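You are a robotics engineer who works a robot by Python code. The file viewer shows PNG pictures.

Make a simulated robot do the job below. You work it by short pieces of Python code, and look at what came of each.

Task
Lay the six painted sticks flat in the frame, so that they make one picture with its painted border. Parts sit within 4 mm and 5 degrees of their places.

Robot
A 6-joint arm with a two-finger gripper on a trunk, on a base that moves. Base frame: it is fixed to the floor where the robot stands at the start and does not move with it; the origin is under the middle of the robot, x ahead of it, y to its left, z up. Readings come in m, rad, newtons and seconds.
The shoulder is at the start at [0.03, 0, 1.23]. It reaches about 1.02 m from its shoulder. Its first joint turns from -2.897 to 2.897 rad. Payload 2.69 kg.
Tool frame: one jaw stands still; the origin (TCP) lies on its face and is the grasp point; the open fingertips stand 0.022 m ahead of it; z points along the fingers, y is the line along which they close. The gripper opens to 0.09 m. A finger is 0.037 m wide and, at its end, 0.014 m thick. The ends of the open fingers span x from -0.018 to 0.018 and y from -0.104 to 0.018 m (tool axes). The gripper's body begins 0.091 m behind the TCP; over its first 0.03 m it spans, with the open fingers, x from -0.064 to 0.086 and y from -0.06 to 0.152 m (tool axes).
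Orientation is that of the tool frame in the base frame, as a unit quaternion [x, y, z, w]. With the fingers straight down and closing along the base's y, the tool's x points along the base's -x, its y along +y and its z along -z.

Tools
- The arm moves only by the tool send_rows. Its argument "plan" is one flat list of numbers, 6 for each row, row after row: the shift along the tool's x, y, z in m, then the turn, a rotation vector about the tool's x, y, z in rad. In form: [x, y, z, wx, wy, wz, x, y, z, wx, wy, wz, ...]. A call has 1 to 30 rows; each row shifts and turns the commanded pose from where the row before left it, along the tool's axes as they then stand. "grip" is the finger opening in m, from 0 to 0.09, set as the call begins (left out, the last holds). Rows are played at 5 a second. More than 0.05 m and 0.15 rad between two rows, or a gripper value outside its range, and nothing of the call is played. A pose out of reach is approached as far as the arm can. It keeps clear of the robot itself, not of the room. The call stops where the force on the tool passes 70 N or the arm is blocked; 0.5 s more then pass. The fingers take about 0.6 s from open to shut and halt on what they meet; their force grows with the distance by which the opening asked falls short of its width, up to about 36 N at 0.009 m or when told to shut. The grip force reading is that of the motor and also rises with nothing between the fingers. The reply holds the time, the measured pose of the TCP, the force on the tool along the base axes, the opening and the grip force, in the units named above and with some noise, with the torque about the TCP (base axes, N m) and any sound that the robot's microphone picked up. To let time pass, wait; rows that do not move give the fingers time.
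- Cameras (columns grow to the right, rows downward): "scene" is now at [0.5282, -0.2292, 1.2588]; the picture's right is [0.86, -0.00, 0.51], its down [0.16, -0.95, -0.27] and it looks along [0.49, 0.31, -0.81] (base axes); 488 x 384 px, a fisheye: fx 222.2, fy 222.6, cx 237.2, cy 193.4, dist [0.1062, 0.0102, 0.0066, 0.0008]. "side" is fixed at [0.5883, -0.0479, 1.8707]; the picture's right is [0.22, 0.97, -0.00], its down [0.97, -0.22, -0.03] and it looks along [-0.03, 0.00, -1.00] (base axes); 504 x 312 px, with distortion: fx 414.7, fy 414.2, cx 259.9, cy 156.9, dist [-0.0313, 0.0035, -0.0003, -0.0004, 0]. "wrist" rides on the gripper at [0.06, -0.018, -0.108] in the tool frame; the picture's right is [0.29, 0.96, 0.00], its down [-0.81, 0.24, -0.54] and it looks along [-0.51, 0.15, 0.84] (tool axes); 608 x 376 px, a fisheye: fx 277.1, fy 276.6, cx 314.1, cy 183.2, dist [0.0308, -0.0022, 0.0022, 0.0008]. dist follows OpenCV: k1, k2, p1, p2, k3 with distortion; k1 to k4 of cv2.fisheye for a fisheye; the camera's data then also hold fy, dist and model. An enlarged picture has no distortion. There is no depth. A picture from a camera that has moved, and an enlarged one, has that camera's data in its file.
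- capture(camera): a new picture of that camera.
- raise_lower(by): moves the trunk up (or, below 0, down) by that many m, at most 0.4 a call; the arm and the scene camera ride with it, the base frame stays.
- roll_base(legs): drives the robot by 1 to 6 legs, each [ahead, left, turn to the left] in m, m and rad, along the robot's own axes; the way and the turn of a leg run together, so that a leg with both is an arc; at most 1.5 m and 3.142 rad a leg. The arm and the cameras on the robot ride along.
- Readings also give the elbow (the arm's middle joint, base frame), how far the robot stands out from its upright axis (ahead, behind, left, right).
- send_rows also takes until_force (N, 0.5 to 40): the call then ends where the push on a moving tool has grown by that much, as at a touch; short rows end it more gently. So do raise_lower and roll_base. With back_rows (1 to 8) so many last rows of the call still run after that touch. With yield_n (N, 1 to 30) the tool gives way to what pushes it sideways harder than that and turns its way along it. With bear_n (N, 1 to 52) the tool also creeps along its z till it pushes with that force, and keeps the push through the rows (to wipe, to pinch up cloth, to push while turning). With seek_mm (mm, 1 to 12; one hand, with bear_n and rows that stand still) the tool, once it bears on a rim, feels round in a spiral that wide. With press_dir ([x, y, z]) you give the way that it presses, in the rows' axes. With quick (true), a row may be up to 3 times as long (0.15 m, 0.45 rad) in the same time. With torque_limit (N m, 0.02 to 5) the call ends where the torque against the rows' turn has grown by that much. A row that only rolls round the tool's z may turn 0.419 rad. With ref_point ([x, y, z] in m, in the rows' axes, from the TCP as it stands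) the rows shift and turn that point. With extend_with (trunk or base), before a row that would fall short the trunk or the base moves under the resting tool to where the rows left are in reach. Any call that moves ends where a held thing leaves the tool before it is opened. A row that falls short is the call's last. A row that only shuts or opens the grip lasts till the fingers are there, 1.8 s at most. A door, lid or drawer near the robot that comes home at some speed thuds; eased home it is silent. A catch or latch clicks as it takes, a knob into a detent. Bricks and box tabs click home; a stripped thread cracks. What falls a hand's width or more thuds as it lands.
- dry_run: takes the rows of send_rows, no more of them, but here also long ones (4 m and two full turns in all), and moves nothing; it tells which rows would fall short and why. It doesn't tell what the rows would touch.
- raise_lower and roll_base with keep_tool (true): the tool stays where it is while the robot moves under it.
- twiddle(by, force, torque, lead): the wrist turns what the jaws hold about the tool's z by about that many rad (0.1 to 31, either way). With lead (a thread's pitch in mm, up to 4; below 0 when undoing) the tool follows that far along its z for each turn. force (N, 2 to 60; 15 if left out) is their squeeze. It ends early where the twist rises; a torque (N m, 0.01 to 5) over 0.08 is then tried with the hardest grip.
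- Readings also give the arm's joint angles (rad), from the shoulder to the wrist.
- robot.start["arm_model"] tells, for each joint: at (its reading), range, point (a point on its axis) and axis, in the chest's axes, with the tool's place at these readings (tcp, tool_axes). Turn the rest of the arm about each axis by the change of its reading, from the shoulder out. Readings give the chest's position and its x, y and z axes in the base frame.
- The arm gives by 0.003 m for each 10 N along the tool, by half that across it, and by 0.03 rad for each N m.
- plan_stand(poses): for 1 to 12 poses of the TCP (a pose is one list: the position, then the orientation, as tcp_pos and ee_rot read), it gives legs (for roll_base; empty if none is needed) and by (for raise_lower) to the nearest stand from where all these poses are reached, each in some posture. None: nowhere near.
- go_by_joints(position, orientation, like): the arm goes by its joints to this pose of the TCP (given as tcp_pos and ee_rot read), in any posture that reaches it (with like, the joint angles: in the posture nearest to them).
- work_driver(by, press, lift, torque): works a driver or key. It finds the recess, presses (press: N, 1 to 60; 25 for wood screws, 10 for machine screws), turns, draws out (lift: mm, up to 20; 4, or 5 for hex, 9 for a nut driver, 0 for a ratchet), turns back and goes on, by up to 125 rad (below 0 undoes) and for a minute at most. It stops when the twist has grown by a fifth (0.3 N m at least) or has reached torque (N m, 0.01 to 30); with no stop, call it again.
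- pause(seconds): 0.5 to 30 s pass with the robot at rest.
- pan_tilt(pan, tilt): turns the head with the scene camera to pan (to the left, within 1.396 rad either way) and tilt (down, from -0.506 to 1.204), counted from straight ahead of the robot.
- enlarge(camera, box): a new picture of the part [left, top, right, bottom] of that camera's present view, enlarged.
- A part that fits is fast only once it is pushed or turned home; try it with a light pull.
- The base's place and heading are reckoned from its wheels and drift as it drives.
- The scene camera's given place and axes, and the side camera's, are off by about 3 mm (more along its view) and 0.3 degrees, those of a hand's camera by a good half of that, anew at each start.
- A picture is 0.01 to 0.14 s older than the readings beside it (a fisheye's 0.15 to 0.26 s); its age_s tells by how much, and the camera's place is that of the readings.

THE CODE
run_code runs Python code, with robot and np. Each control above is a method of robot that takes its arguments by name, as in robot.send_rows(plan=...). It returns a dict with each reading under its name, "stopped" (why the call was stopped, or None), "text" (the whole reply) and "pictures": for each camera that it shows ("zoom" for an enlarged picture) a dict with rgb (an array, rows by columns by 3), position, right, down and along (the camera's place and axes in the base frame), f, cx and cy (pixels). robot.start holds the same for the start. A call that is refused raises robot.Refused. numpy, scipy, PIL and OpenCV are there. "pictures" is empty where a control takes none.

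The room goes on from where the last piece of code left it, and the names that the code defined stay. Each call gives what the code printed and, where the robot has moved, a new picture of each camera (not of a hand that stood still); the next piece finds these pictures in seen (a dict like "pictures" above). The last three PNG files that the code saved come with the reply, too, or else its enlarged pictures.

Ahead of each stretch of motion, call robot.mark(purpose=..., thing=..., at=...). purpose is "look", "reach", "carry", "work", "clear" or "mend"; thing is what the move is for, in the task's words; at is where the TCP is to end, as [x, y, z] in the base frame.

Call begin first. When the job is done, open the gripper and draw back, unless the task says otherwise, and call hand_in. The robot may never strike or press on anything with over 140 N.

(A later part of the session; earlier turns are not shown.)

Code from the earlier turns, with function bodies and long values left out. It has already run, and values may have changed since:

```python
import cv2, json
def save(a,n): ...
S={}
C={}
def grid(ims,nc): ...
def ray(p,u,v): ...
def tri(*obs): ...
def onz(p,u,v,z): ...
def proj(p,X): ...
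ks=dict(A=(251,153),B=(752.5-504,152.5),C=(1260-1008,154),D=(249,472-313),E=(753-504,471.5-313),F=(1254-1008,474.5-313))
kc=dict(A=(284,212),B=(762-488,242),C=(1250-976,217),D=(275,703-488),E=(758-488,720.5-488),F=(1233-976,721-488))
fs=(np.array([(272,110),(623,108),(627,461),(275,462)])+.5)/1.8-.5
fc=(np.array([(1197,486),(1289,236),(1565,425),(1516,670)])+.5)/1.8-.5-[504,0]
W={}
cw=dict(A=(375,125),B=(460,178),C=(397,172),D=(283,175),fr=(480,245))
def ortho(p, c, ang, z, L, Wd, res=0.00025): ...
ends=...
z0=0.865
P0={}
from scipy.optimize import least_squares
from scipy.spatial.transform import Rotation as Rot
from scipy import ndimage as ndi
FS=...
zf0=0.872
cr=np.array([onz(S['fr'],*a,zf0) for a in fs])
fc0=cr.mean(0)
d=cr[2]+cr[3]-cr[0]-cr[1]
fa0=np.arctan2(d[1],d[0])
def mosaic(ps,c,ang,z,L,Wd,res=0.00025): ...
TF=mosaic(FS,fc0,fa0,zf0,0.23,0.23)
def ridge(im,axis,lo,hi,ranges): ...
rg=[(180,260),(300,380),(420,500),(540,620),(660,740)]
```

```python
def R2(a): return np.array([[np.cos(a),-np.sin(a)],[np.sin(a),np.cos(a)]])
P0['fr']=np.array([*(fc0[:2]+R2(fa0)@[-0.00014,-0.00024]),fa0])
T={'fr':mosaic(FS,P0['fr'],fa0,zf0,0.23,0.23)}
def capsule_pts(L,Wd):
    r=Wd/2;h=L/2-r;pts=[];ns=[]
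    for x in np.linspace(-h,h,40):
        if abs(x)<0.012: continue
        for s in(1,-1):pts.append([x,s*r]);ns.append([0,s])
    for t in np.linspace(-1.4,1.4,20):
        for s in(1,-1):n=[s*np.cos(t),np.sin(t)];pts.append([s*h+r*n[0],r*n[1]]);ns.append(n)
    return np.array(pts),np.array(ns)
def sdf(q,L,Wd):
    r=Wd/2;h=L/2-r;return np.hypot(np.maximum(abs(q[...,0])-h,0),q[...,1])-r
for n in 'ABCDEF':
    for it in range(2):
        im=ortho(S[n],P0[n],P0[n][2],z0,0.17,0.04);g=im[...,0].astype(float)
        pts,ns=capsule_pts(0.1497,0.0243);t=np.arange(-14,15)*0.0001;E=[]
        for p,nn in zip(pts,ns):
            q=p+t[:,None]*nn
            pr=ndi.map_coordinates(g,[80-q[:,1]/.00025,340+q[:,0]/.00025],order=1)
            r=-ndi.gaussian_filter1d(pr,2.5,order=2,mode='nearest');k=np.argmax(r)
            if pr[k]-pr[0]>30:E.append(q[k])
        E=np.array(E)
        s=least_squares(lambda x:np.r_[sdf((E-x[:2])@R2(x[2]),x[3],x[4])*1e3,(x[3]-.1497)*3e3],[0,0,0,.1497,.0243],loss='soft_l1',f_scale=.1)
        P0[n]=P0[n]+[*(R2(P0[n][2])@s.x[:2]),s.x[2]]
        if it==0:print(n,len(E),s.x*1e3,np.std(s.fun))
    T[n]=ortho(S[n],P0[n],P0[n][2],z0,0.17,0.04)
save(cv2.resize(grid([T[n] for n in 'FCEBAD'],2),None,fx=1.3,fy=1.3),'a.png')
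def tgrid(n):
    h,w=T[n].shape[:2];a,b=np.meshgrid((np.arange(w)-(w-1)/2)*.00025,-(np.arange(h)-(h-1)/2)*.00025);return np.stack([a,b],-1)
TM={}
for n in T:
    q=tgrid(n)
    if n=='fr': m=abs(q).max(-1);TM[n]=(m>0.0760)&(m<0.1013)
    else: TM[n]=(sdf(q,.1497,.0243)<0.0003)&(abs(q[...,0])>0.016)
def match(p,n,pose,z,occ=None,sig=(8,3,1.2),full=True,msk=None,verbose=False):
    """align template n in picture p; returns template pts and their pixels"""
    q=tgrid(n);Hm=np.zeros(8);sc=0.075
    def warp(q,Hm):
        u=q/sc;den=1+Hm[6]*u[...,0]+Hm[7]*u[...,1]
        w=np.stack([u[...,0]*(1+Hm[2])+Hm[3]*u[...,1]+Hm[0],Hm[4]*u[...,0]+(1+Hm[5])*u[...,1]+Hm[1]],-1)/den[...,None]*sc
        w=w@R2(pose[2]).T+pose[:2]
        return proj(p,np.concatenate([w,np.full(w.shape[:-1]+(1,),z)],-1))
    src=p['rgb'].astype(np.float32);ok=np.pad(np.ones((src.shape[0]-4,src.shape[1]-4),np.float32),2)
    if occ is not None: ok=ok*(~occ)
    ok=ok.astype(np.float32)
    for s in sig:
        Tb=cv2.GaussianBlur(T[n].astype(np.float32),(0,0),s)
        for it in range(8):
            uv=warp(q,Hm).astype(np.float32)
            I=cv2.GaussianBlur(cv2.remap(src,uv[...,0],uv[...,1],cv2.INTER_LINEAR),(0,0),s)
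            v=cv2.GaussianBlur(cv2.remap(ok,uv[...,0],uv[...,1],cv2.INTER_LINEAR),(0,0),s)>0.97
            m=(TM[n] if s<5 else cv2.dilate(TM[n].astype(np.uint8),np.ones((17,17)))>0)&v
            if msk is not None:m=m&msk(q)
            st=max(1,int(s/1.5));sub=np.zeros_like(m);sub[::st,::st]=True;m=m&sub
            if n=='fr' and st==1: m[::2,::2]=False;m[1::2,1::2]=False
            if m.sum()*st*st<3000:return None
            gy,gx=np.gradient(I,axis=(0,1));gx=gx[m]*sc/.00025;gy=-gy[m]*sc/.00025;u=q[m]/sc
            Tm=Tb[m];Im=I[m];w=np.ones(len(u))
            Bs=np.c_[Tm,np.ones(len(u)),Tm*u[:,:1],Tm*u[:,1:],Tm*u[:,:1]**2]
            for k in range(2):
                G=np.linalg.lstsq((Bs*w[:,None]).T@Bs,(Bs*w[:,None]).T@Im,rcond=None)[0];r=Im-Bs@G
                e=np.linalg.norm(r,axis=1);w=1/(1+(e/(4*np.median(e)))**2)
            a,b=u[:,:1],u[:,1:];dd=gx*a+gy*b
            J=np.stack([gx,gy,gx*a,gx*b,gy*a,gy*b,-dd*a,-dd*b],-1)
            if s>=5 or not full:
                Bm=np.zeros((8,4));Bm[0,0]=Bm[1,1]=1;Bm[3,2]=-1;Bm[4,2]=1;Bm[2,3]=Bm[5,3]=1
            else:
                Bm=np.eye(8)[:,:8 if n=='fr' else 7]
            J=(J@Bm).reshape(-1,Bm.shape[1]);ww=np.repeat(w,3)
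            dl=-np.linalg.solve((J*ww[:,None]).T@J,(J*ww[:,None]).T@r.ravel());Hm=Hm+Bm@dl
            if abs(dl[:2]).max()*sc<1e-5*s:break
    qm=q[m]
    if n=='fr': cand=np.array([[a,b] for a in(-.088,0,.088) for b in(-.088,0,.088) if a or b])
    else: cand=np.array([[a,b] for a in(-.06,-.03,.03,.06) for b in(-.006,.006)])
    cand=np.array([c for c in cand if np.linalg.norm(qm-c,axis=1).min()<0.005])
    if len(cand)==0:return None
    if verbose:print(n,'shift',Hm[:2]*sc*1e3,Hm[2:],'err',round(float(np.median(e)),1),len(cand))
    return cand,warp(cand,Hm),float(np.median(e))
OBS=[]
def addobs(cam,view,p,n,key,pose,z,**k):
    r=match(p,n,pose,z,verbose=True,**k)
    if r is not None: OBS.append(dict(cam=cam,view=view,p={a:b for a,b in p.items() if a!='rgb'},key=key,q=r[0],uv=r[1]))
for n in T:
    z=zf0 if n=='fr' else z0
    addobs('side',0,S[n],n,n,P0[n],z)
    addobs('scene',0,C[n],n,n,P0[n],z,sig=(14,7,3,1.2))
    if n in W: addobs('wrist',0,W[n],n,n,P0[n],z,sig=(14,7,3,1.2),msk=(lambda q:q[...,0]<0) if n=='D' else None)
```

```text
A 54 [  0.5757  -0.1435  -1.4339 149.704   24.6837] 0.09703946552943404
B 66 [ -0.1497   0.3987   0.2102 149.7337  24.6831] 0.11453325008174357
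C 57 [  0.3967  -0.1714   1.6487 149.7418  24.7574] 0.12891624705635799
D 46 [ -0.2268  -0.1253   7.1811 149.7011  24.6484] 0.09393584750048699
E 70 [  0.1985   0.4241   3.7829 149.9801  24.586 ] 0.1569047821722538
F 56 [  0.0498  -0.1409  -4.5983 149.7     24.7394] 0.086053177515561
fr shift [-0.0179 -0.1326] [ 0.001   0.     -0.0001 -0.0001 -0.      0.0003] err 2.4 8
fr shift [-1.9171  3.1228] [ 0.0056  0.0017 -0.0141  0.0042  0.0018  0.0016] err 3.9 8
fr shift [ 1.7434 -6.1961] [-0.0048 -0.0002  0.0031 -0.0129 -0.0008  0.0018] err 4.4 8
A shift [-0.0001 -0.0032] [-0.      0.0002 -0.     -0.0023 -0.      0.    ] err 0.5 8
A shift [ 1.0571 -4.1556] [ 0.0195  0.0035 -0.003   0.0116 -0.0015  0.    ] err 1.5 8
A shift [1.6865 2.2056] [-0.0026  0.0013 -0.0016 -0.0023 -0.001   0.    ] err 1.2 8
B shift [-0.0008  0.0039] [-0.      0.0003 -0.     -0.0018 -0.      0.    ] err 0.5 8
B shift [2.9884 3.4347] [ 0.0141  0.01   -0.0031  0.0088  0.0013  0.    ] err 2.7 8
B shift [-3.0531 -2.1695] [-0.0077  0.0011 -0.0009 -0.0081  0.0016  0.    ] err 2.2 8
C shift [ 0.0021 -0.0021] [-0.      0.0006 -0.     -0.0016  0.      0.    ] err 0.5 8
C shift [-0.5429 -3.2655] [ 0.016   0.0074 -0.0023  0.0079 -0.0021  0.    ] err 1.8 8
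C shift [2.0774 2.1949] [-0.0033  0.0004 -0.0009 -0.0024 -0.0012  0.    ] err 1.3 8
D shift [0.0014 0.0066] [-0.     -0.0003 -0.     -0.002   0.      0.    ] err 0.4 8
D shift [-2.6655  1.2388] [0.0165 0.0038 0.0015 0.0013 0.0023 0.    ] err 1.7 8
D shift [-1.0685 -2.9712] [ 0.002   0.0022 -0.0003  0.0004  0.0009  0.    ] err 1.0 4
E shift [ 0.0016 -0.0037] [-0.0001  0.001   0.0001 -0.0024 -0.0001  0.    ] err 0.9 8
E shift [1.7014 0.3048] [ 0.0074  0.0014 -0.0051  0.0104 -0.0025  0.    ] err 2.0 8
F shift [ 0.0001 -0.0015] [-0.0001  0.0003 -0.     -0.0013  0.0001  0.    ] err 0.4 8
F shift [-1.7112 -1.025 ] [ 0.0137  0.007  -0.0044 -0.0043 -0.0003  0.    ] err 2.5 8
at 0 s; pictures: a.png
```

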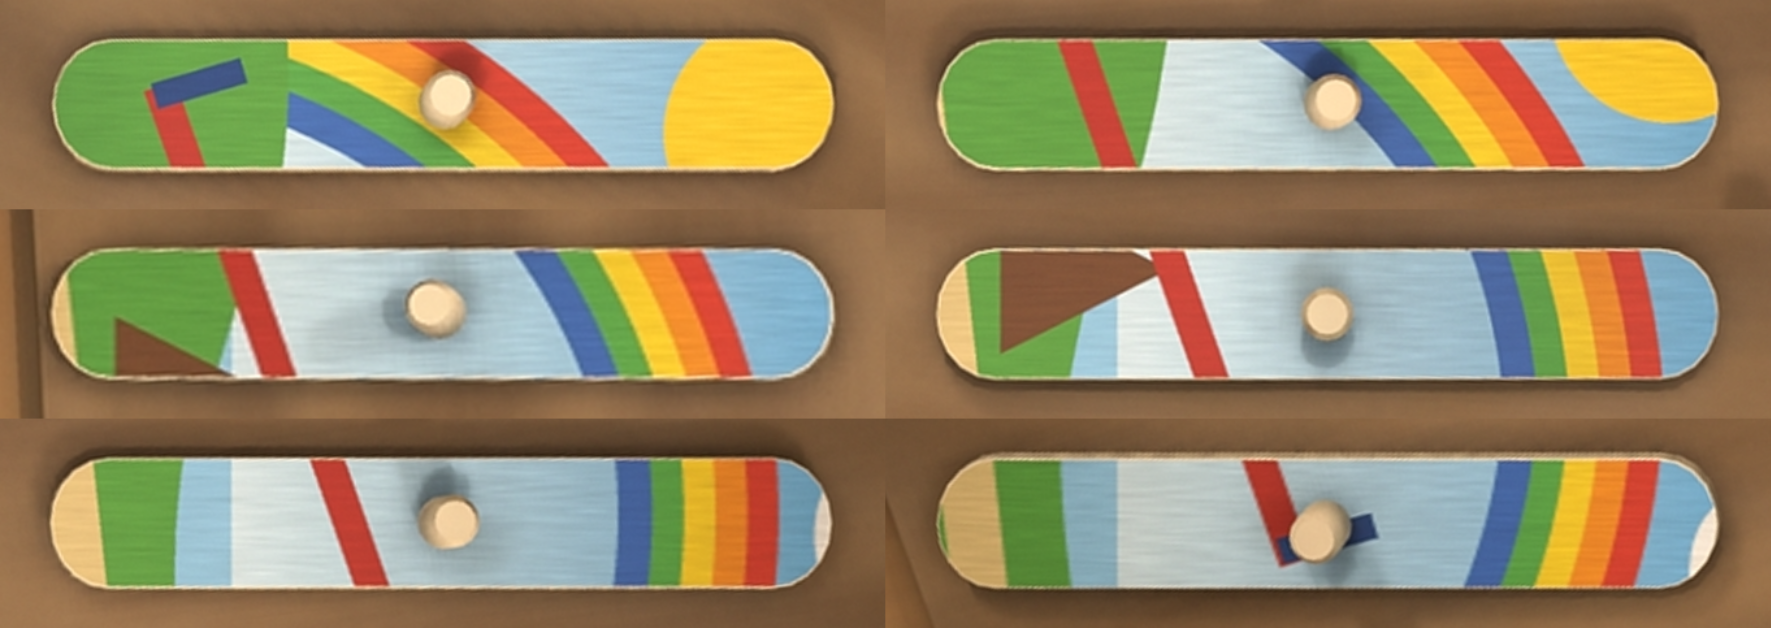

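```python
def corr(p,e):
    q=dict(p);M=np.c_[p['right'],p['down'],p['along']]
    q['position']=p['position']+M@e[:3];M=M@Rot.from_rotvec(e[3:]).as_matrix()
    q['right'],q['down'],q['along']=M.T;return q
P={k:v.copy() for k,v in P0.items()}
EST=dict(zs=z0,zf=zf0,zp=zf0,ss=1.,sf=1.,side=np.zeros(6),scene=np.zeros(6),wrist=np.zeros(6))
def BA(vs=(0.0004,0.0015),show=True):
    keys=sorted({o['key'] for o in OBS});views=sorted({(o['cam'],o['view']) for o in OBS if o['cam']!='side'})
    x0=np.r_[EST['zs'],EST['zf'],EST['zp'],EST['ss'],EST['sf'],EST['side'],EST['scene'],EST['wrist'],np.concatenate([P[k] for k in keys]),np.zeros(6*len(views))]
    ci=dict(side=5,scene=11,wrist=17);v0=23+3*len(keys)
    def f(x):
        r=[]
        for o in OBS:
            e=x[ci[o['cam']]:][:6]
            if o['cam']!='side': e=e+x[v0+6*views.index((o['cam'],o['view'])):][:6]
            ps=x[23+3*keys.index(o['key']):][:3];fr=o['key']=='fr'
            z=x[1] if fr else (x[2] if 'p' in o['key'] else x[0])
            X=np.c_[(o['q']*x[4 if fr else 3])@R2(ps[2]).T+ps[:2],np.full(len(o['q']),z)]
            p=corr(o['p'],e)
            if 'd' not in o: o['d']=np.array([ray(o['p'],*uv)[1] for uv in o['uv']])@np.c_[o['p']['right'],o['p']['down'],o['p']['along']]
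            d=o['d']@np.c_[p['right'],p['down'],p['along']].T
            Y=p['position']+d*((z-p['position'][2])/d[:,2:])
            r.append(((Y-X)[:,:2]/0.00015).ravel())
        nr=sum(map(len,r))
        for c,k in(('side',1),('scene',1),('wrist',.6)):
            r.append(x[ci[c]:][:6]/(k*np.array([.002,.002,.004,.004,.004,.004])))
        r.append((x[v0:].reshape(-1,6)/np.repeat(vs,3)).ravel());r.append([(x[2]-x[1])/.01])
        f.nr=nr
        return np.concatenate(r)
    s=least_squares(f,x0,x_scale=1e-3,method='lm');x=s.x;sd=np.sqrt(np.diag(np.linalg.inv(s.jac.T@s.jac)))
    for i,k in enumerate(['zs','zf','zp','ss','sf']):EST[k]=x[i]
    for c in ci:EST[c]=x[ci[c]:][:6]
    for i,k in enumerate(keys):P[k]=x[23+3*i:][:3]
    EST['views']={v:x[v0+6*i:][:6] for i,v in enumerate(views)}
    if show:
        print('rms',np.std(s.fun[:f.nr])*.15,'z,scale',x[:5],sd[:5])
        for c in ci:print(c,EST[c]*1e3,'sd',np.round(sd[ci[c]:][:6]*1e3,2))
        for i,k in enumerate(keys):print(k,P[k],np.round(sd[23+3*i:][:3]*1e3,2))
        for v in views[-4:]:print(v,EST['views'][v]*1e3)
BA()
kw=dict(A=(301,340),B=(892-608,326),C=(1517-1216,332),D=(370,973-608))
for n in kw: print(n,*tri((corr(S[n],EST['side']),*ks[n]),(corr(C[n],EST['scene']+EST['views'][('scene',0)]),*kc[n]),(corr(W[n],EST['wrist']+EST['views'][('wrist',0)]),*kw[n])))
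def Rt(psi): return Rot.from_euler('z',psi)*Rot.from_quat([0,1,0,0])
poses=[]
for n,ps in dict(D=-34,A=-20,B=-10,E=74,C=-17,F=12).items(): poses.append([*P[n][:2],0.89,*Rt(np.radians(ps)).as_quat()])
for y in(0.08,0.2):
    for ps in(-102.5,77.5):poses.append([0.75,y,0.89,*Rt(np.radians(ps)).as_quat()])
print(robot.plan_stand(poses=[[float(a) for a in p] for p in poses])['text'])
print({k:v for k,v in robot.start.items() if k not in('pictures','arm_model','text')})
```

```text
rms 0.04680308704483323 z,scale [0.8684 0.8744 0.8744 0.9977 0.9985] [0.0028 0.0028 0.0104 0.0048 0.005 ]
side [ 0.3464 -0.0147 -0.9511 -0.1244 -0.4823  2.0439] sd [1.63 1.45 3.11 1.28 1.07 1.96]
scene [-2.2514  2.4448  3.6206  2.2141  8.8413 -3.0289] sd [1.06 1.05 1.85 1.7  1.55 1.99]
wrist [ 0.4771  0.8946 -1.6807  0.6123  3.987   2.1852] sd [1.03 1.05 1.75 1.31 1.5  1.75]
A [ 0.5429 -0.2475 -1.9263] [1.27 1.06 2.06]
B [ 0.5859 -0.0483  1.393 ] [1.42 1.6  2.06]
C [ 0.6116 -0.1759 -1.8633] [1.42 1.21 2.06]
D [ 0.6836 -0.3437  1.0012] [1.63 1.14 2.11]
E [ 0.7277 -0.2261  2.867 ] [1.78 1.19 2.12]
F [ 0.7372 -0.121  -1.3546] [1.84 1.43 2.11]
fr [ 0.7429  0.1397 -0.2235] [2.02 2.45 1.98]
('scene', 0) [-0.0901  0.0978  0.0362  0.3114  1.2433 -0.4259]
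('wrist', 0) [ 0.053   0.0994 -0.0467  0.2392  1.5574  0.8536]
A [ 0.543  -0.2471  0.8787] [0.0003 0.0005 0.0003]
B [ 0.5862 -0.0483  0.879 ] [0.0002 0.0005 0.0003]
C [ 0.6114 -0.1757  0.8796] [0.0002 0.0004 0.0003]
D [ 0.6831 -0.3434  0.8795] [0.0003 0.0002 0.0001]
legs: [[0.15, 0.0, 0.0]]
by: 0.0
{'stopped': None, 'clock': 0.0, 'tcp_pos': [0.488, -0.3707, 1.162], 'ee_rot': [0.0, 1.0, 0.001, 0.0], 'ft_force': [-0.4, 0.7, -0.6], 'torque': [0.03, 0.01, 0.0], 'finger_gap': 0.0898, 'finger_force': 0.0, 'joint angles': [0.681, 0.539, 0.0, 1.56, 0.0, 1.04, -0.681], 'elbow': [0.2179, -0.1532, 1.5599], 'trunk travel left (down, up)': [-0.298, 0.242], 'robot x, y, heading': [-0.0008, 0.0007, -0.001], 'stands out': [0.567, 0.27, 0.27, 0.478], 'chest position': [0.0034, -0.0025, 1.2286], 'chest axes': [[1.0, 0.0, -0.0027], [0.0, 1.0, 0.0019], [0.0027, -0.0019, 1.0]], 'head pan, tilt': [-0.541, -0.318]}
at 0 s; pictures: scene, wrist, side
```

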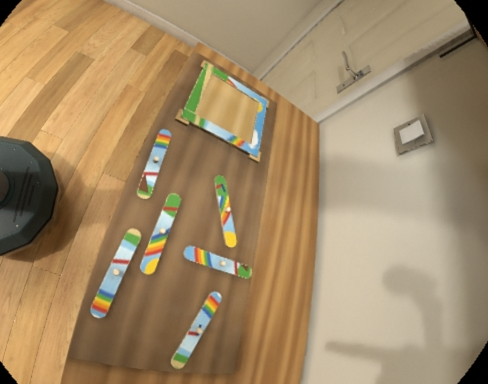

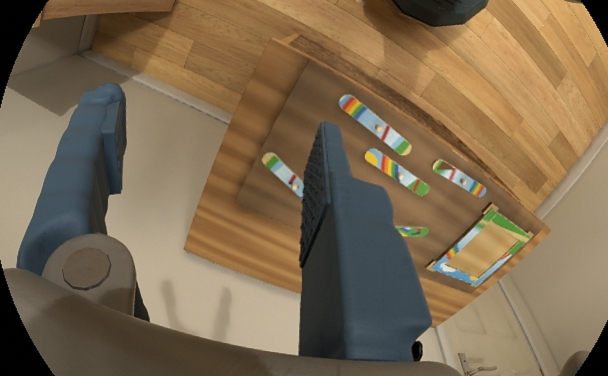

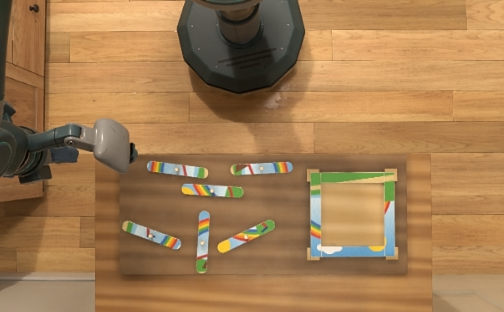

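```python
last=robot.start
def st(r):
    global last;last=r
    R=Rot.from_quat(r['ee_rot']);e=(R*Rot.from_quat([0,1,0,0]).inv()).as_euler('zxy',degrees=True)
    print('t',r['clock'],'pos',r['tcp_pos'],'yaw,tilts',np.round(e,2),'F',r['ft_force'],'T',r['torque'],'gap',r['finger_gap'],r['finger_force'],'chest',r['chest position'],'stop',r['stopped'])
    return r
def cur(): return np.array(last['tcp_pos']),Rot.from_quat(last['ee_rot'])
def yaw_of(R):
    y=R.as_matrix()[:,1];return (np.arctan2(y[1],y[0])-np.pi/2+np.pi)%(2*np.pi)-np.pi
def rows_from(ps,Rs,p0,R0):
    out=[]
    for p,R in zip(ps,Rs):
        out+= [*R0.inv().apply(p-p0),*(R0.inv()*R).as_rotvec()];p0,R0=p,R
    return [float(a) for a in out]
def path(p1,psi1,up0=0.,up1=0.,vmax=0.042,wmax=0.135,start=None,nmin=3,rot=(0.,1.)):
    p0,R0=start if start is not None else cur();p1=np.array(p1,float);psi0=yaw_of(R0)
    t=np.linspace(0,1,600)[:,None]
    c0=p0+[0,0,up0] if up0 else p0+(p1-p0)/3;c1=p1+[0,0,up1] if up1 else p1-(p1-p0)/3
    B=(1-t)**3*p0+3*(1-t)**2*t*c0+3*(1-t)*t**2*c1+t**3*p1
    u=np.clip((t[:,0]-rot[0])/(rot[1]-rot[0]),0,1);u=u*u*(3-2*u)
    cost=np.r_[0,np.cumsum(((np.linalg.norm(np.diff(B,axis=0),axis=1)/vmax)**4+(abs(psi1-psi0)*np.diff(u)/wmax)**4)**.25+1e-9)]
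    n=nmin
    while True:
        w=np.minimum(1,np.minimum(np.arange(n)+.7,n-np.arange(n)-.5)/2.5)
        if w.sum()>=cost[-1]:break
        n+=1
    s=np.cumsum(w)/w.sum()*cost[-1]
    ps=np.stack([np.interp(s,cost,B[:,i]) for i in range(3)],-1);us=np.interp(s,cost,u)
    tilt=(R0*Rt(psi0).inv()).as_rotvec()
    Rs=[Rot.from_rotvec(tilt*(1-k))*Rt(psi0+(psi1-psi0)*k) for k in us]
    return rows_from(ps,Rs,p0,R0)
def fl(a): return [float(x) for x in a]
SG=dict(D=1,A=-1,B=1,E=1,C=-1,F=-1)   # tool y along (+1) or against (-1) the stick's sky end
def wrap(a): return (a+np.pi)%(2*np.pi)-np.pi
def grasp_pose(n,off=0.0068):
    a=P[n][2]+(0 if SG[n]>0 else np.pi)
    return P[n][:2]+off*np.array([np.cos(a),np.sin(a)]),wrap(a-np.pi/2)
g,psi=grasp_pose('D')
robot.mark(purpose='reach',thing='first painted stick (cloud side)',at=fl([*g,0.891]))
r=st(robot.roll_base(legs=[[0.15,0,0]]));print(r['text'])
if not r['stopped']:
    pl=path([*g,0.94],psi,up1=0.08)
    print(robot.dry_run(plan=pl)['text'])
    r=st(robot.send_rows(plan=pl,grip=0.028));print(g,np.degrees(psi),r['text'])
```

```text
t 1.8 pos [0.6382, -0.3709, 1.1605] yaw,tilts [0.   0.11 0.11] F [0.6, 0.5, 0.1] T [-0.02, 0.03, -0.03] gap 0.0898 0.1 chest [0.1533, -0.0026, 1.2291] stop None
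clock: 1.8
tcp_pos: [0.6382, -0.3709, 1.1605]
ee_rot: [0.0, 1.0, 0.001, -0.001]
ft_force: [0.6, 0.5, 0.1]
torque: [-0.02, 0.03, -0.03]
finger_gap: 0.0898
finger_force: 0.1
joint angles: [0.681, 0.541, 0.0, 1.557, 0.0, 1.044, -0.681]
elbow: [0.3654, -0.1533, 1.5598]
trunk travel left (down, up): [-0.298, 0.242]
robot x, y, heading: [0.1485, -0.0031, 0.003]
stands out: [0.568, 0.27, 0.27, 0.478]
chest position: [0.1533, -0.0026, 1.2291]
chest axes: [[1.0, 0.0002, -0.0032], [-0.0002, 1.0, 0.0019], [0.0032, -0.0019, 1.0]]
head pan, tilt: [-0.541, -0.318]
every row is in reach
t 4.6 pos [0.6873, -0.3372, 0.9423] yaw,tilts [-32.52   0.03   0.11] F [0.5, -0.4, -0.1] T [-0.02, 0.0, -0.02] gap 0.0281 0.0 chest [0.1531, -0.0025, 1.2292] stop None
[ 0.6872 -0.338 ] -32.63794595336538 clock: 4.6
tcp_pos: [0.6873, -0.3372, 0.9423]
ee_rot: [0.28, 0.96, 0.0, -0.001]
ft_force: [0.5, -0.4, -0.1]
torque: [-0.02, 0.0, -0.02]
finger_gap: 0.0281
finger_force: 0.0
joint angles: [0.586, 0.899, 0.0, 1.569, -0.002, 0.672, -0.019]
elbow: [0.4657, -0.1902, 1.4498]
joints allow a turn about the tool's z of: [2.967, -2.967]
trunk travel left (down, up): [-0.298, 0.242]
robot x, y, heading: [0.1483, -0.0031, 0.003]
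stands out: [0.68, 0.27, 0.27, 0.401]
chest position: [0.1531, -0.0025, 1.2292]
chest axes: [[1.0, 0.0001, -0.0032], [-0.0001, 1.0, 0.0018], [0.0032, -0.0018, 1.0]]
head pan, tilt: [-0.541, -0.318]
at 5 s; pictures: scene, wrist, side
```

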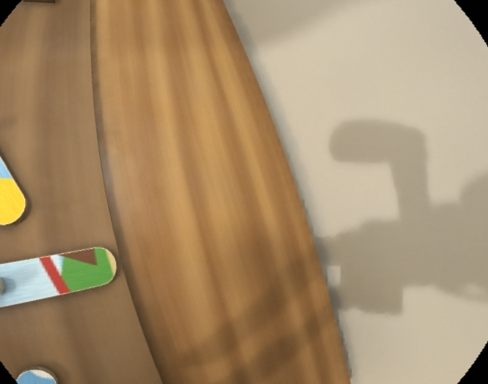

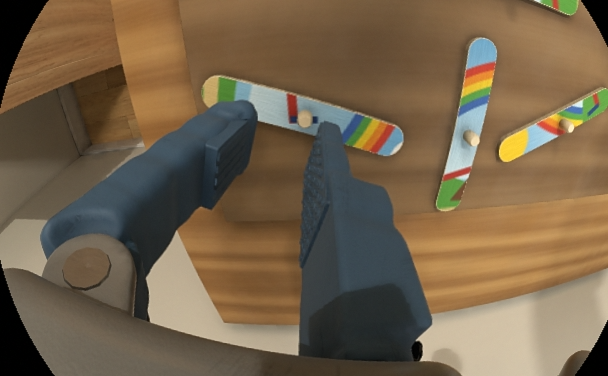

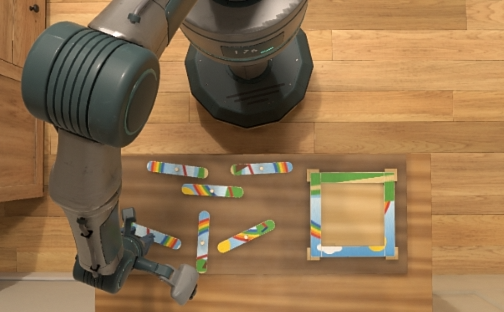

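```python
print({k:v for k,v in seen['scene'].items() if k!='rgb'})
for o in OBS:o['ep']=0
EST['ep']=np.zeros(3)
def epoch(p,e):
    q=dict(p);Rz=Rot.from_euler('z',e[2]).as_matrix();c=np.array([.15,0,0])
    q['position']=Rz@(p['position']-c)+c+[e[0],e[1],0]
    for k in('right','down','along'):q[k]=Rz@p[k]
    return q
def BA(vs=(0.0004,0.0012),show=True):
    keys=sorted({o['key'] for o in OBS});views=sorted({(o['cam'],o['view']) for o in OBS if o['cam']!='side'})
    x0=np.r_[EST['zs'],EST['zf'],EST['zp'],EST['ss'],EST['sf'],EST['side'],EST['scene'],EST['wrist'],EST['ep'],np.concatenate([P[k] for k in keys]),np.concatenate([EST['views'].get(v,np.zeros(6)) for v in views])]
    ci=dict(side=5,scene=11,wrist=17);v0=26+3*len(keys)
    def f(x):
        r=[]
        for o in OBS:
            e=x[ci[o['cam']]:][:6]
            if o['cam']!='side': e=e+x[v0+6*views.index((o['cam'],o['view'])):][:6]
            ps=x[26+3*keys.index(o['key']):][:3];fr=o['key']=='fr'
            z=x[1] if fr else (x[2] if 'p' in o['key'] else x[0])
            X=np.c_[(o['q']*x[4 if fr else 3])@R2(ps[2]).T+ps[:2],np.full(len(o['q']),z)]
            p=corr(o['p'],e)
            if o.get('ep',1)==0 or o['cam']=='side':p=epoch(p,x[23:26])
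            if 'd' not in o: o['d']=np.array([ray(o['p'],*uv)[1] for uv in o['uv']])@np.c_[o['p']['right'],o['p']['down'],o['p']['along']]
            d=o['d']@np.c_[p['right'],p['down'],p['along']].T
            Y=p['position']+d*((z-p['position'][2])/d[:,2:])
            r.append(((Y-X)[:,:2]/0.00015).ravel());o['res']=np.sqrt(np.mean(r[-1]**2))*.15
        nr=sum(map(len,r))
        for c,k in(('side',1),('scene',1),('wrist',.6)):
            r.append(x[ci[c]:][:6]/(k*np.array([.0025,.0025,.004,.005,.005,.005])))
        r.append((x[v0:].reshape(-1,6)/np.repeat(vs,3)).ravel());r.append([(x[2]-x[1])/.01]);r.append(x[23:26]/.006)
        f.nr=nr
        return np.concatenate(r)
    s=least_squares(f,x0,x_scale=1e-3,method='trf',max_nfev=5);x=s.x;sd=np.sqrt(np.diag(np.linalg.inv(s.jac.T@s.jac)));f(x)
    for i,k in enumerate(['zs','zf','zp','ss','sf']):EST[k]=x[i]
    for c in ci:EST[c]=x[ci[c]:][:6]
    EST['ep']=x[23:26]
    for i,k in enumerate(keys):P[k]=x[26+3*i:][:3]
    EST['views']={v:x[v0+6*i:][:6] for i,v in enumerate(views)}
    if show:
        print('rms',np.std(s.fun[:f.nr])*.15,'z,scale',x[:5],sd[:5],'ep',x[23:26])
        for c in ci:print(c,np.round(EST[c]*1e3,2),'sd',np.round(sd[ci[c]:][:6]*1e3,2))
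        for i,k in enumerate(keys):print(k,P[k],np.round(sd[26+3*i:][:3]*1e3,2))
        for v in views[-4:]:print(v,np.round(EST['views'][v]*1e3,2))
        print('bad',[(o['cam'],o['view'],o['key'],round(o['res'],2)) for o in OBS if o['res']>.2])
def zoom_at(cam,X,pad=8):
    p=robot.capture(camera=cam)['pictures'][cam];uv=proj(p,np.array(X));h,w=p['rgb'].shape[:2]
    lo=np.maximum(uv.min(0)-pad,0);hi=np.minimum(uv.max(0)+pad,[w,h])
    return robot.enlarge(camera=cam,box=[int(lo[0]),int(lo[1]),int(hi[0]),int(hi[1])])['pictures']['zoom']
def outline(pose,z,L=.16,Wd=.035):
    q=np.array([[a*L/2,b*Wd/2] for a in(-1,0,1) for b in(-1,0,1)]);return np.c_[q@R2(pose[2]).T+pose[:2],np.full(9,z)]
def fingers(p,grow=5):
    im=cv2.GaussianBlur(p['rgb'],(0,0),1.).astype(int);R,G,B=im[...,0],im[...,1],im[...,2]
    m=(B>R+5)&(B<150)&(B-G<32)&(B>G-6)&(G<128)
    m=cv2.morphologyEx(m.astype(np.uint8),cv2.MORPH_OPEN,np.ones((9,9)))
    return cv2.dilate(m,np.ones((2*grow+1,2*grow+1)))>0
ims=[]
for n in 'DEF':
    p=zoom_at('wrist',outline(P[n],EST['zs']));oc=fingers(p)
    addobs('wrist',1,p,n,n,P[n],EST['zs'],sig=(10,6,3,1.2),occ=oc)
    im=p['rgb'].copy();im[oc,0]=160;ims.append(im)
    if n=='D':WD=p
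BA()
tip=robot.enlarge(camera='wrist',box=[225,70,365,190])['pictures']['zoom']
sd_=robot.enlarge(camera='side',box=[100,200,190,260])['pictures']['zoom']
save(grid(ims,3),'a.png');save(cv2.resize(grid([tip['rgb'],sd_['rgb']],2),None,fx=1.5,fy=1.5),'b.png')
print({k:v for k,v in tip.items() if k!='rgb'})
```

```text
{'position': array([ 0.7971, -0.2402,  1.0387]), 'right': array([ 0.7241, -0.4611,  0.5129]), 'down': array([-0.3757, -0.8873, -0.2674]), 'along': array([ 0.5784,  0.001 , -0.8157]), 'f': 222.2, 'cx': 237.2, 'cy': 193.4, 'fy': 222.6, 'dist': array([0.1062, 0.0102, 0.0066, 0.0008]), 'model': 'fisheye', 'age_s': 0.207}
D shift [-1.132   1.2216] [-0.0071  0.0011  0.0019 -0.0079  0.0025  0.    ] err 1.8 8
E shift [1.7621 1.7813] [-0.011  -0.003   0.0003 -0.0103 -0.0002  0.    ] err 2.1 8
F shift [ 1.8642 -3.0156] [-0.0152  0.001   0.0031 -0.0171 -0.0013  0.    ] err 1.5 8
rms 0.04452444711157045 z,scale [0.87   0.876  0.876  0.9943 0.9951] [0.0019 0.0019 0.0102 0.0024 0.0025] ep [-0.0005  0.0005  0.0005]
side [-0.52 -0.09  0.92 -0.11 -0.48  2.03] sd [1.55 1.68 2.21 1.36 1.09 2.31]
scene [-2.3   2.57  3.28  2.43  9.62 -3.3 ] sd [1.27 1.25 1.8  1.66 1.39 2.13]
wrist [ 0.76  1.2  -1.62  0.31  4.18  2.24] sd [1.2  1.23 1.79 0.99 1.43 1.97]
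A [ 0.5423 -0.2469 -1.9258] [1.46 1.32 2.64]
B [ 0.5851 -0.0484  1.3935] [1.56 1.39 2.64]
C [ 0.6107 -0.1755 -1.8628] [1.45 1.3  2.64]
D [ 0.6826 -0.3427  1.0018] [1.42 1.28 2.63]
E [ 0.7265 -0.2255  2.8676] [1.43 1.27 2.64]
F [ 0.7359 -0.1207 -1.354 ] [1.48 1.32 2.63]
fr [ 0.7414  0.1391 -0.2229] [1.79 1.62 2.58]
('scene', 0) [-0.06  0.07  0.03  0.14  0.55 -0.19]
('wrist', 0) [ 0.06  0.12 -0.1   0.44  1.36  0.78]
('wrist', 1) [-0.   -0.03  0.06 -0.39 -0.7  -0.42]
bad []
{'position': array([ 0.6256, -0.3217,  1.0507]), 'right': array([ 0.2725,  0.9621, -0.0009]), 'down': array([ 0.8141, -0.23  ,  0.5333]), 'along': array([ 0.5129, -0.1461, -0.8459]), 'f': 1112.4, 'cx': 390.0, 'cy': 537.8, 'age_s': 0.239}
at 5 s; pictures: a.png, b.png
```

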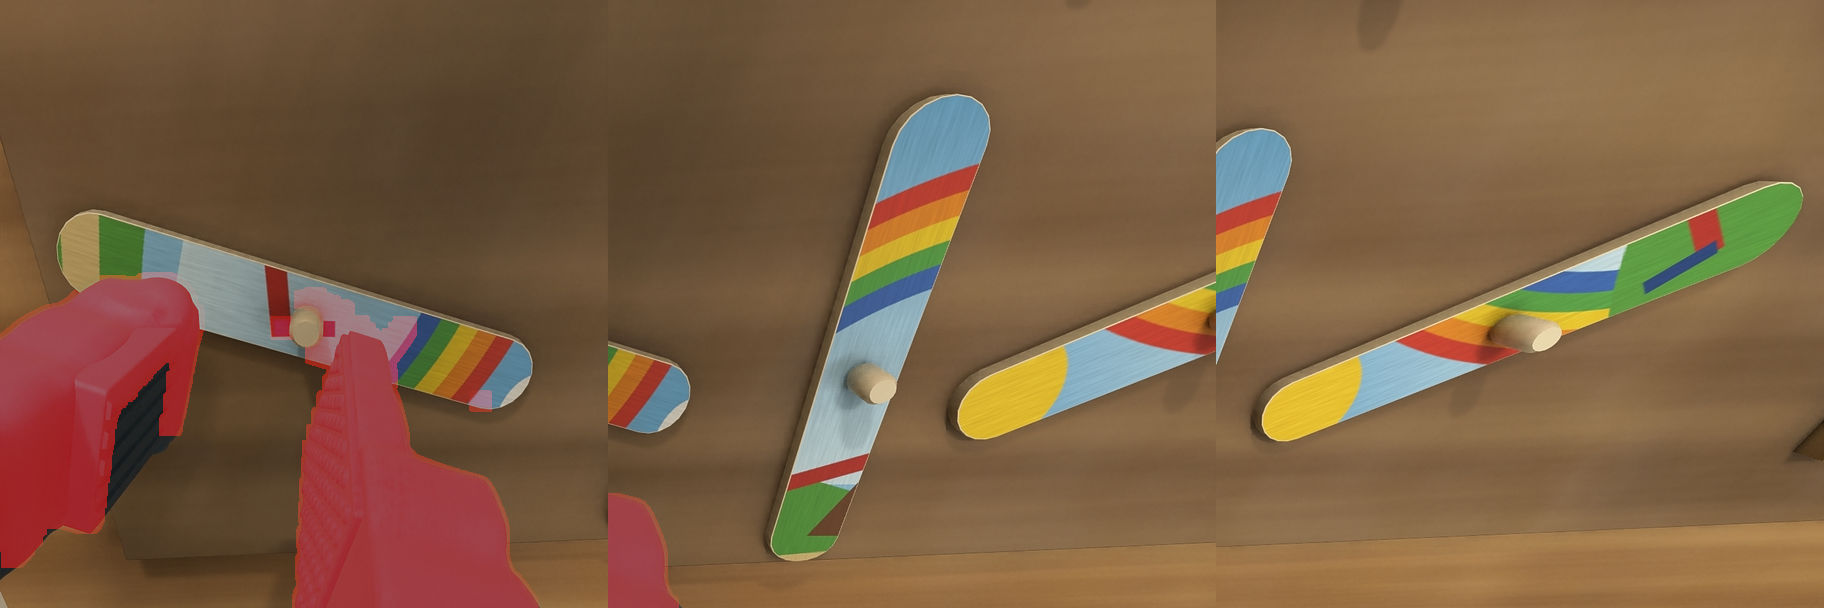

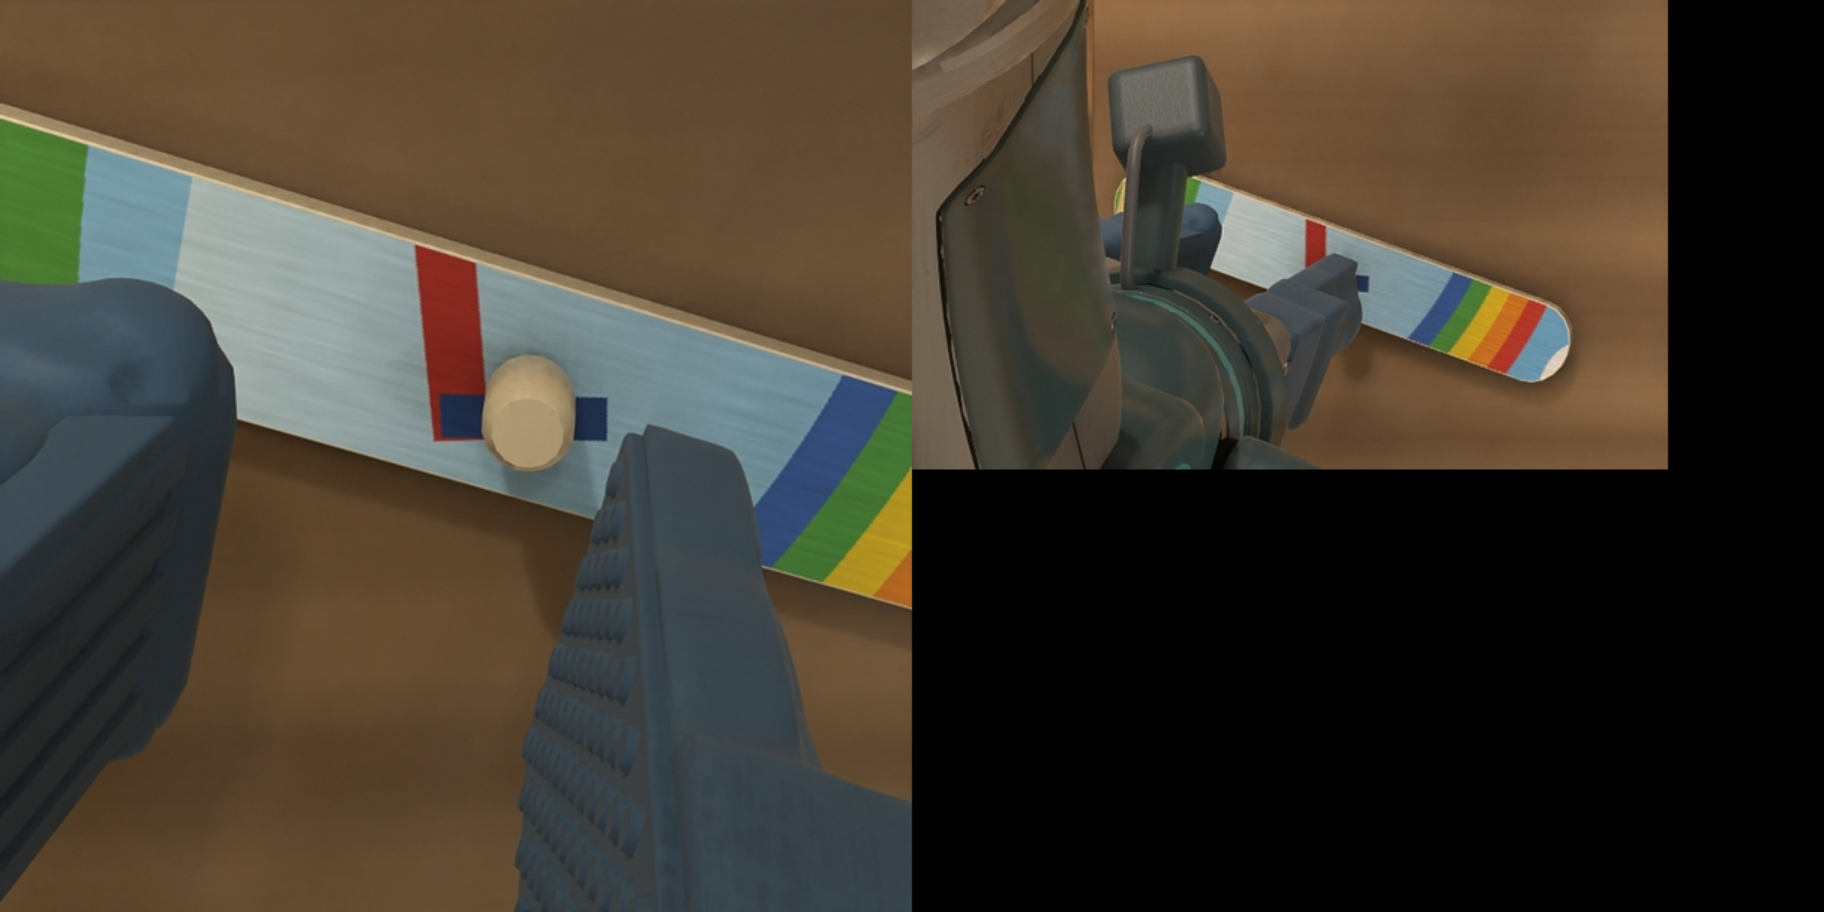

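```python
def in_tool(p,r):
    q=dict(p);R=Rot.from_quat(r['ee_rot']).inv();q['position']=R.apply(p['position']-np.array(r['tcp_pos']))
    for k in('right','down','along'):q[k]=R.apply(p[k])
    return q
def sideview(p,x,y0=-.11,y1=.04,za=-.1,zb=.04,res=.0002):
    y,z=np.meshgrid(np.arange(y0,y1,res),np.arange(za,zb,res));uv=proj(p,np.stack([np.full_like(y,x),y,z],-1)).astype(np.float32)
    im=cv2.remap(p['rgb'],uv[...,0],uv[...,1],cv2.INTER_CUBIC);im=(255*(im/255.)**.7).astype(np.uint8)
    for yy in np.arange(-.1,.041,.01):
        c=int(round((yy-y0)/res));
        if 0<=c<im.shape[1]: im[::(1 if abs(yy)<1e-6 else 4),c]=(255,255,0)
    for zz in np.arange(-.1,.041,.01):
        c=int(round((zz-za)/res))
        if 0<=c<im.shape[0]: im[c,::(1 if abs(zz)<1e-6 else 4)]=(255,255,0)
    return im
rr=robot.capture(camera='wrist');print(rr['text'],rr.keys())
w0=corr(in_tool(robot.start['pictures']['wrist'],robot.start),EST['wrist']);w1=corr(in_tool(rr['pictures']['wrist'],last),EST['wrist'])
print(w0['position'],w1['position'])
save(grid([sideview(w0,.0175),sideview(w1,.0175)],2),'a.png')
t2=robot.enlarge(camera='wrist',box=[170,80,370,280])['pictures']['zoom']
save(cv2.resize((255*(t2['rgb']/255.)**.6).astype(np.uint8),None,fx=1.6,fy=1.6),'b.png')
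ev=EST['wrist']+EST['views'][('wrist',1)]
print(tri((corr(tip,ev),526/1.5,432/1.5),(epoch(corr(S['D'],EST['side']),EST['ep']),*ks['D']),(epoch(corr(C['D'],EST['scene']+EST['views'][('scene',0)]),EST['ep']),*kc['D'])))
a=onz(corr(tip,ev),483/1.5,420/1.5,.878);b=onz(corr(tip,ev),576/1.5,420/1.5,.878);print(np.linalg.norm(a-b))
```

```text
taken dict_keys(['stopped', 'text', 'taken', 'pictures'])
[ 0.0604 -0.0174 -0.111 ] [ 0.0606 -0.0194 -0.1103]
(array([ 0.6825, -0.3427,  0.8808]), array([0.0008, 0.0006, 0.0002]))
0.01003782862525562
at 5 s; pictures: a.png, b.png
```

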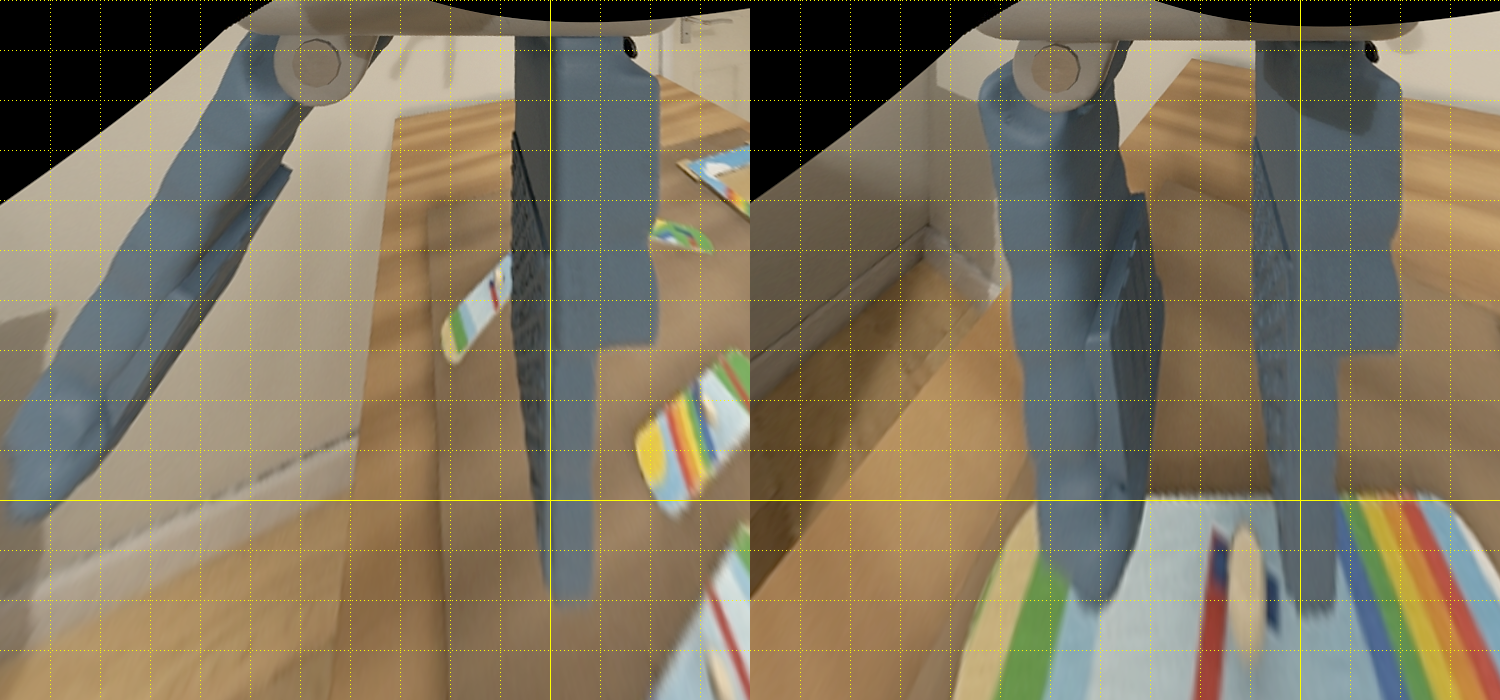

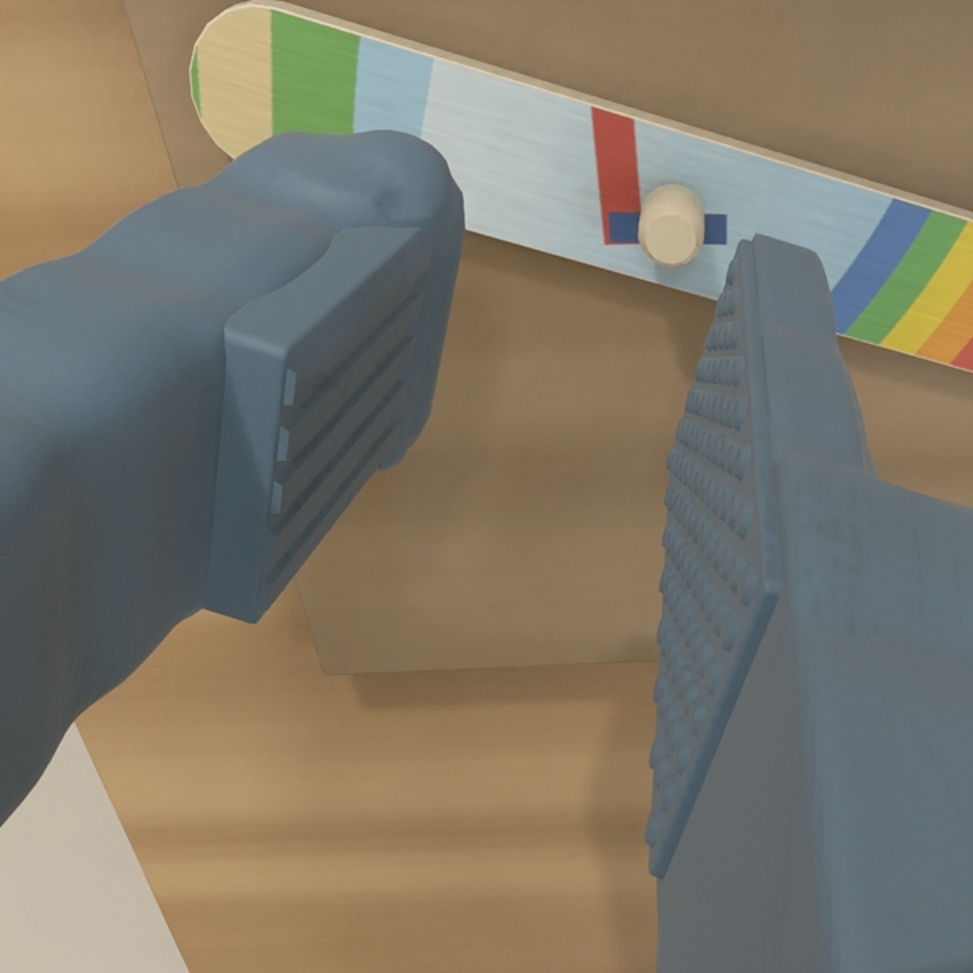

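```python
for i in range(4):
    p=robot.capture(camera='wrist')['pictures']['wrist'];print(p['position'],p['right'],p['along'])
sdc=in_tool(epoch(corr(sd_,EST['side']),EST['ep']),last)
tp=in_tool(corr(tip,ev),last)
print('fixed corner',tri((tp,646/1.5,426/1.5),(sdc,1337/1.5-608,254/1.5)))
def topview(p,z,res=.0002):
    y,x=np.meshgrid(np.arange(-.08,.04,res),np.arange(.06,-.03,-res));uv=proj(p,np.stack([x,y,np.full_like(y,z)],-1)).astype(np.float32)
    im=cv2.remap(p['rgb'],uv[...,0],uv[...,1],cv2.INTER_CUBIC);im=(255*(im/255.)**.7).astype(np.uint8)
    im[::50,::4]=(255,255,0);im[::4,::50]=(255,255,0);im[300]=(255,255,0);im[:,400]=(255,255,0);return im
save(cv2.resize(grid([topview(sdc,.02),topview(tp,.02)],2),None,fx=1.5,fy=1.5),'a.png')
```

```text
[ 0.6256 -0.3217  1.0507] [ 0.2725  0.9621 -0.0009] [ 0.5129 -0.1461 -0.8459]
[ 0.6256 -0.3217  1.0507] [ 0.2725  0.9621 -0.0009] [ 0.5129 -0.1461 -0.8459]
[ 0.6256 -0.3217  1.0507] [ 0.2725  0.9621 -0.0009] [ 0.5129 -0.1461 -0.8459]
[ 0.6256 -0.3217  1.0507] [ 0.2725  0.9621 -0.0009] [ 0.5129 -0.1461 -0.8459]
fixed corner (array([ 0.0172, -0.0006,  0.0231]), array([0.0002, 0.0002]))
at 5 s; pictures: a.png
```

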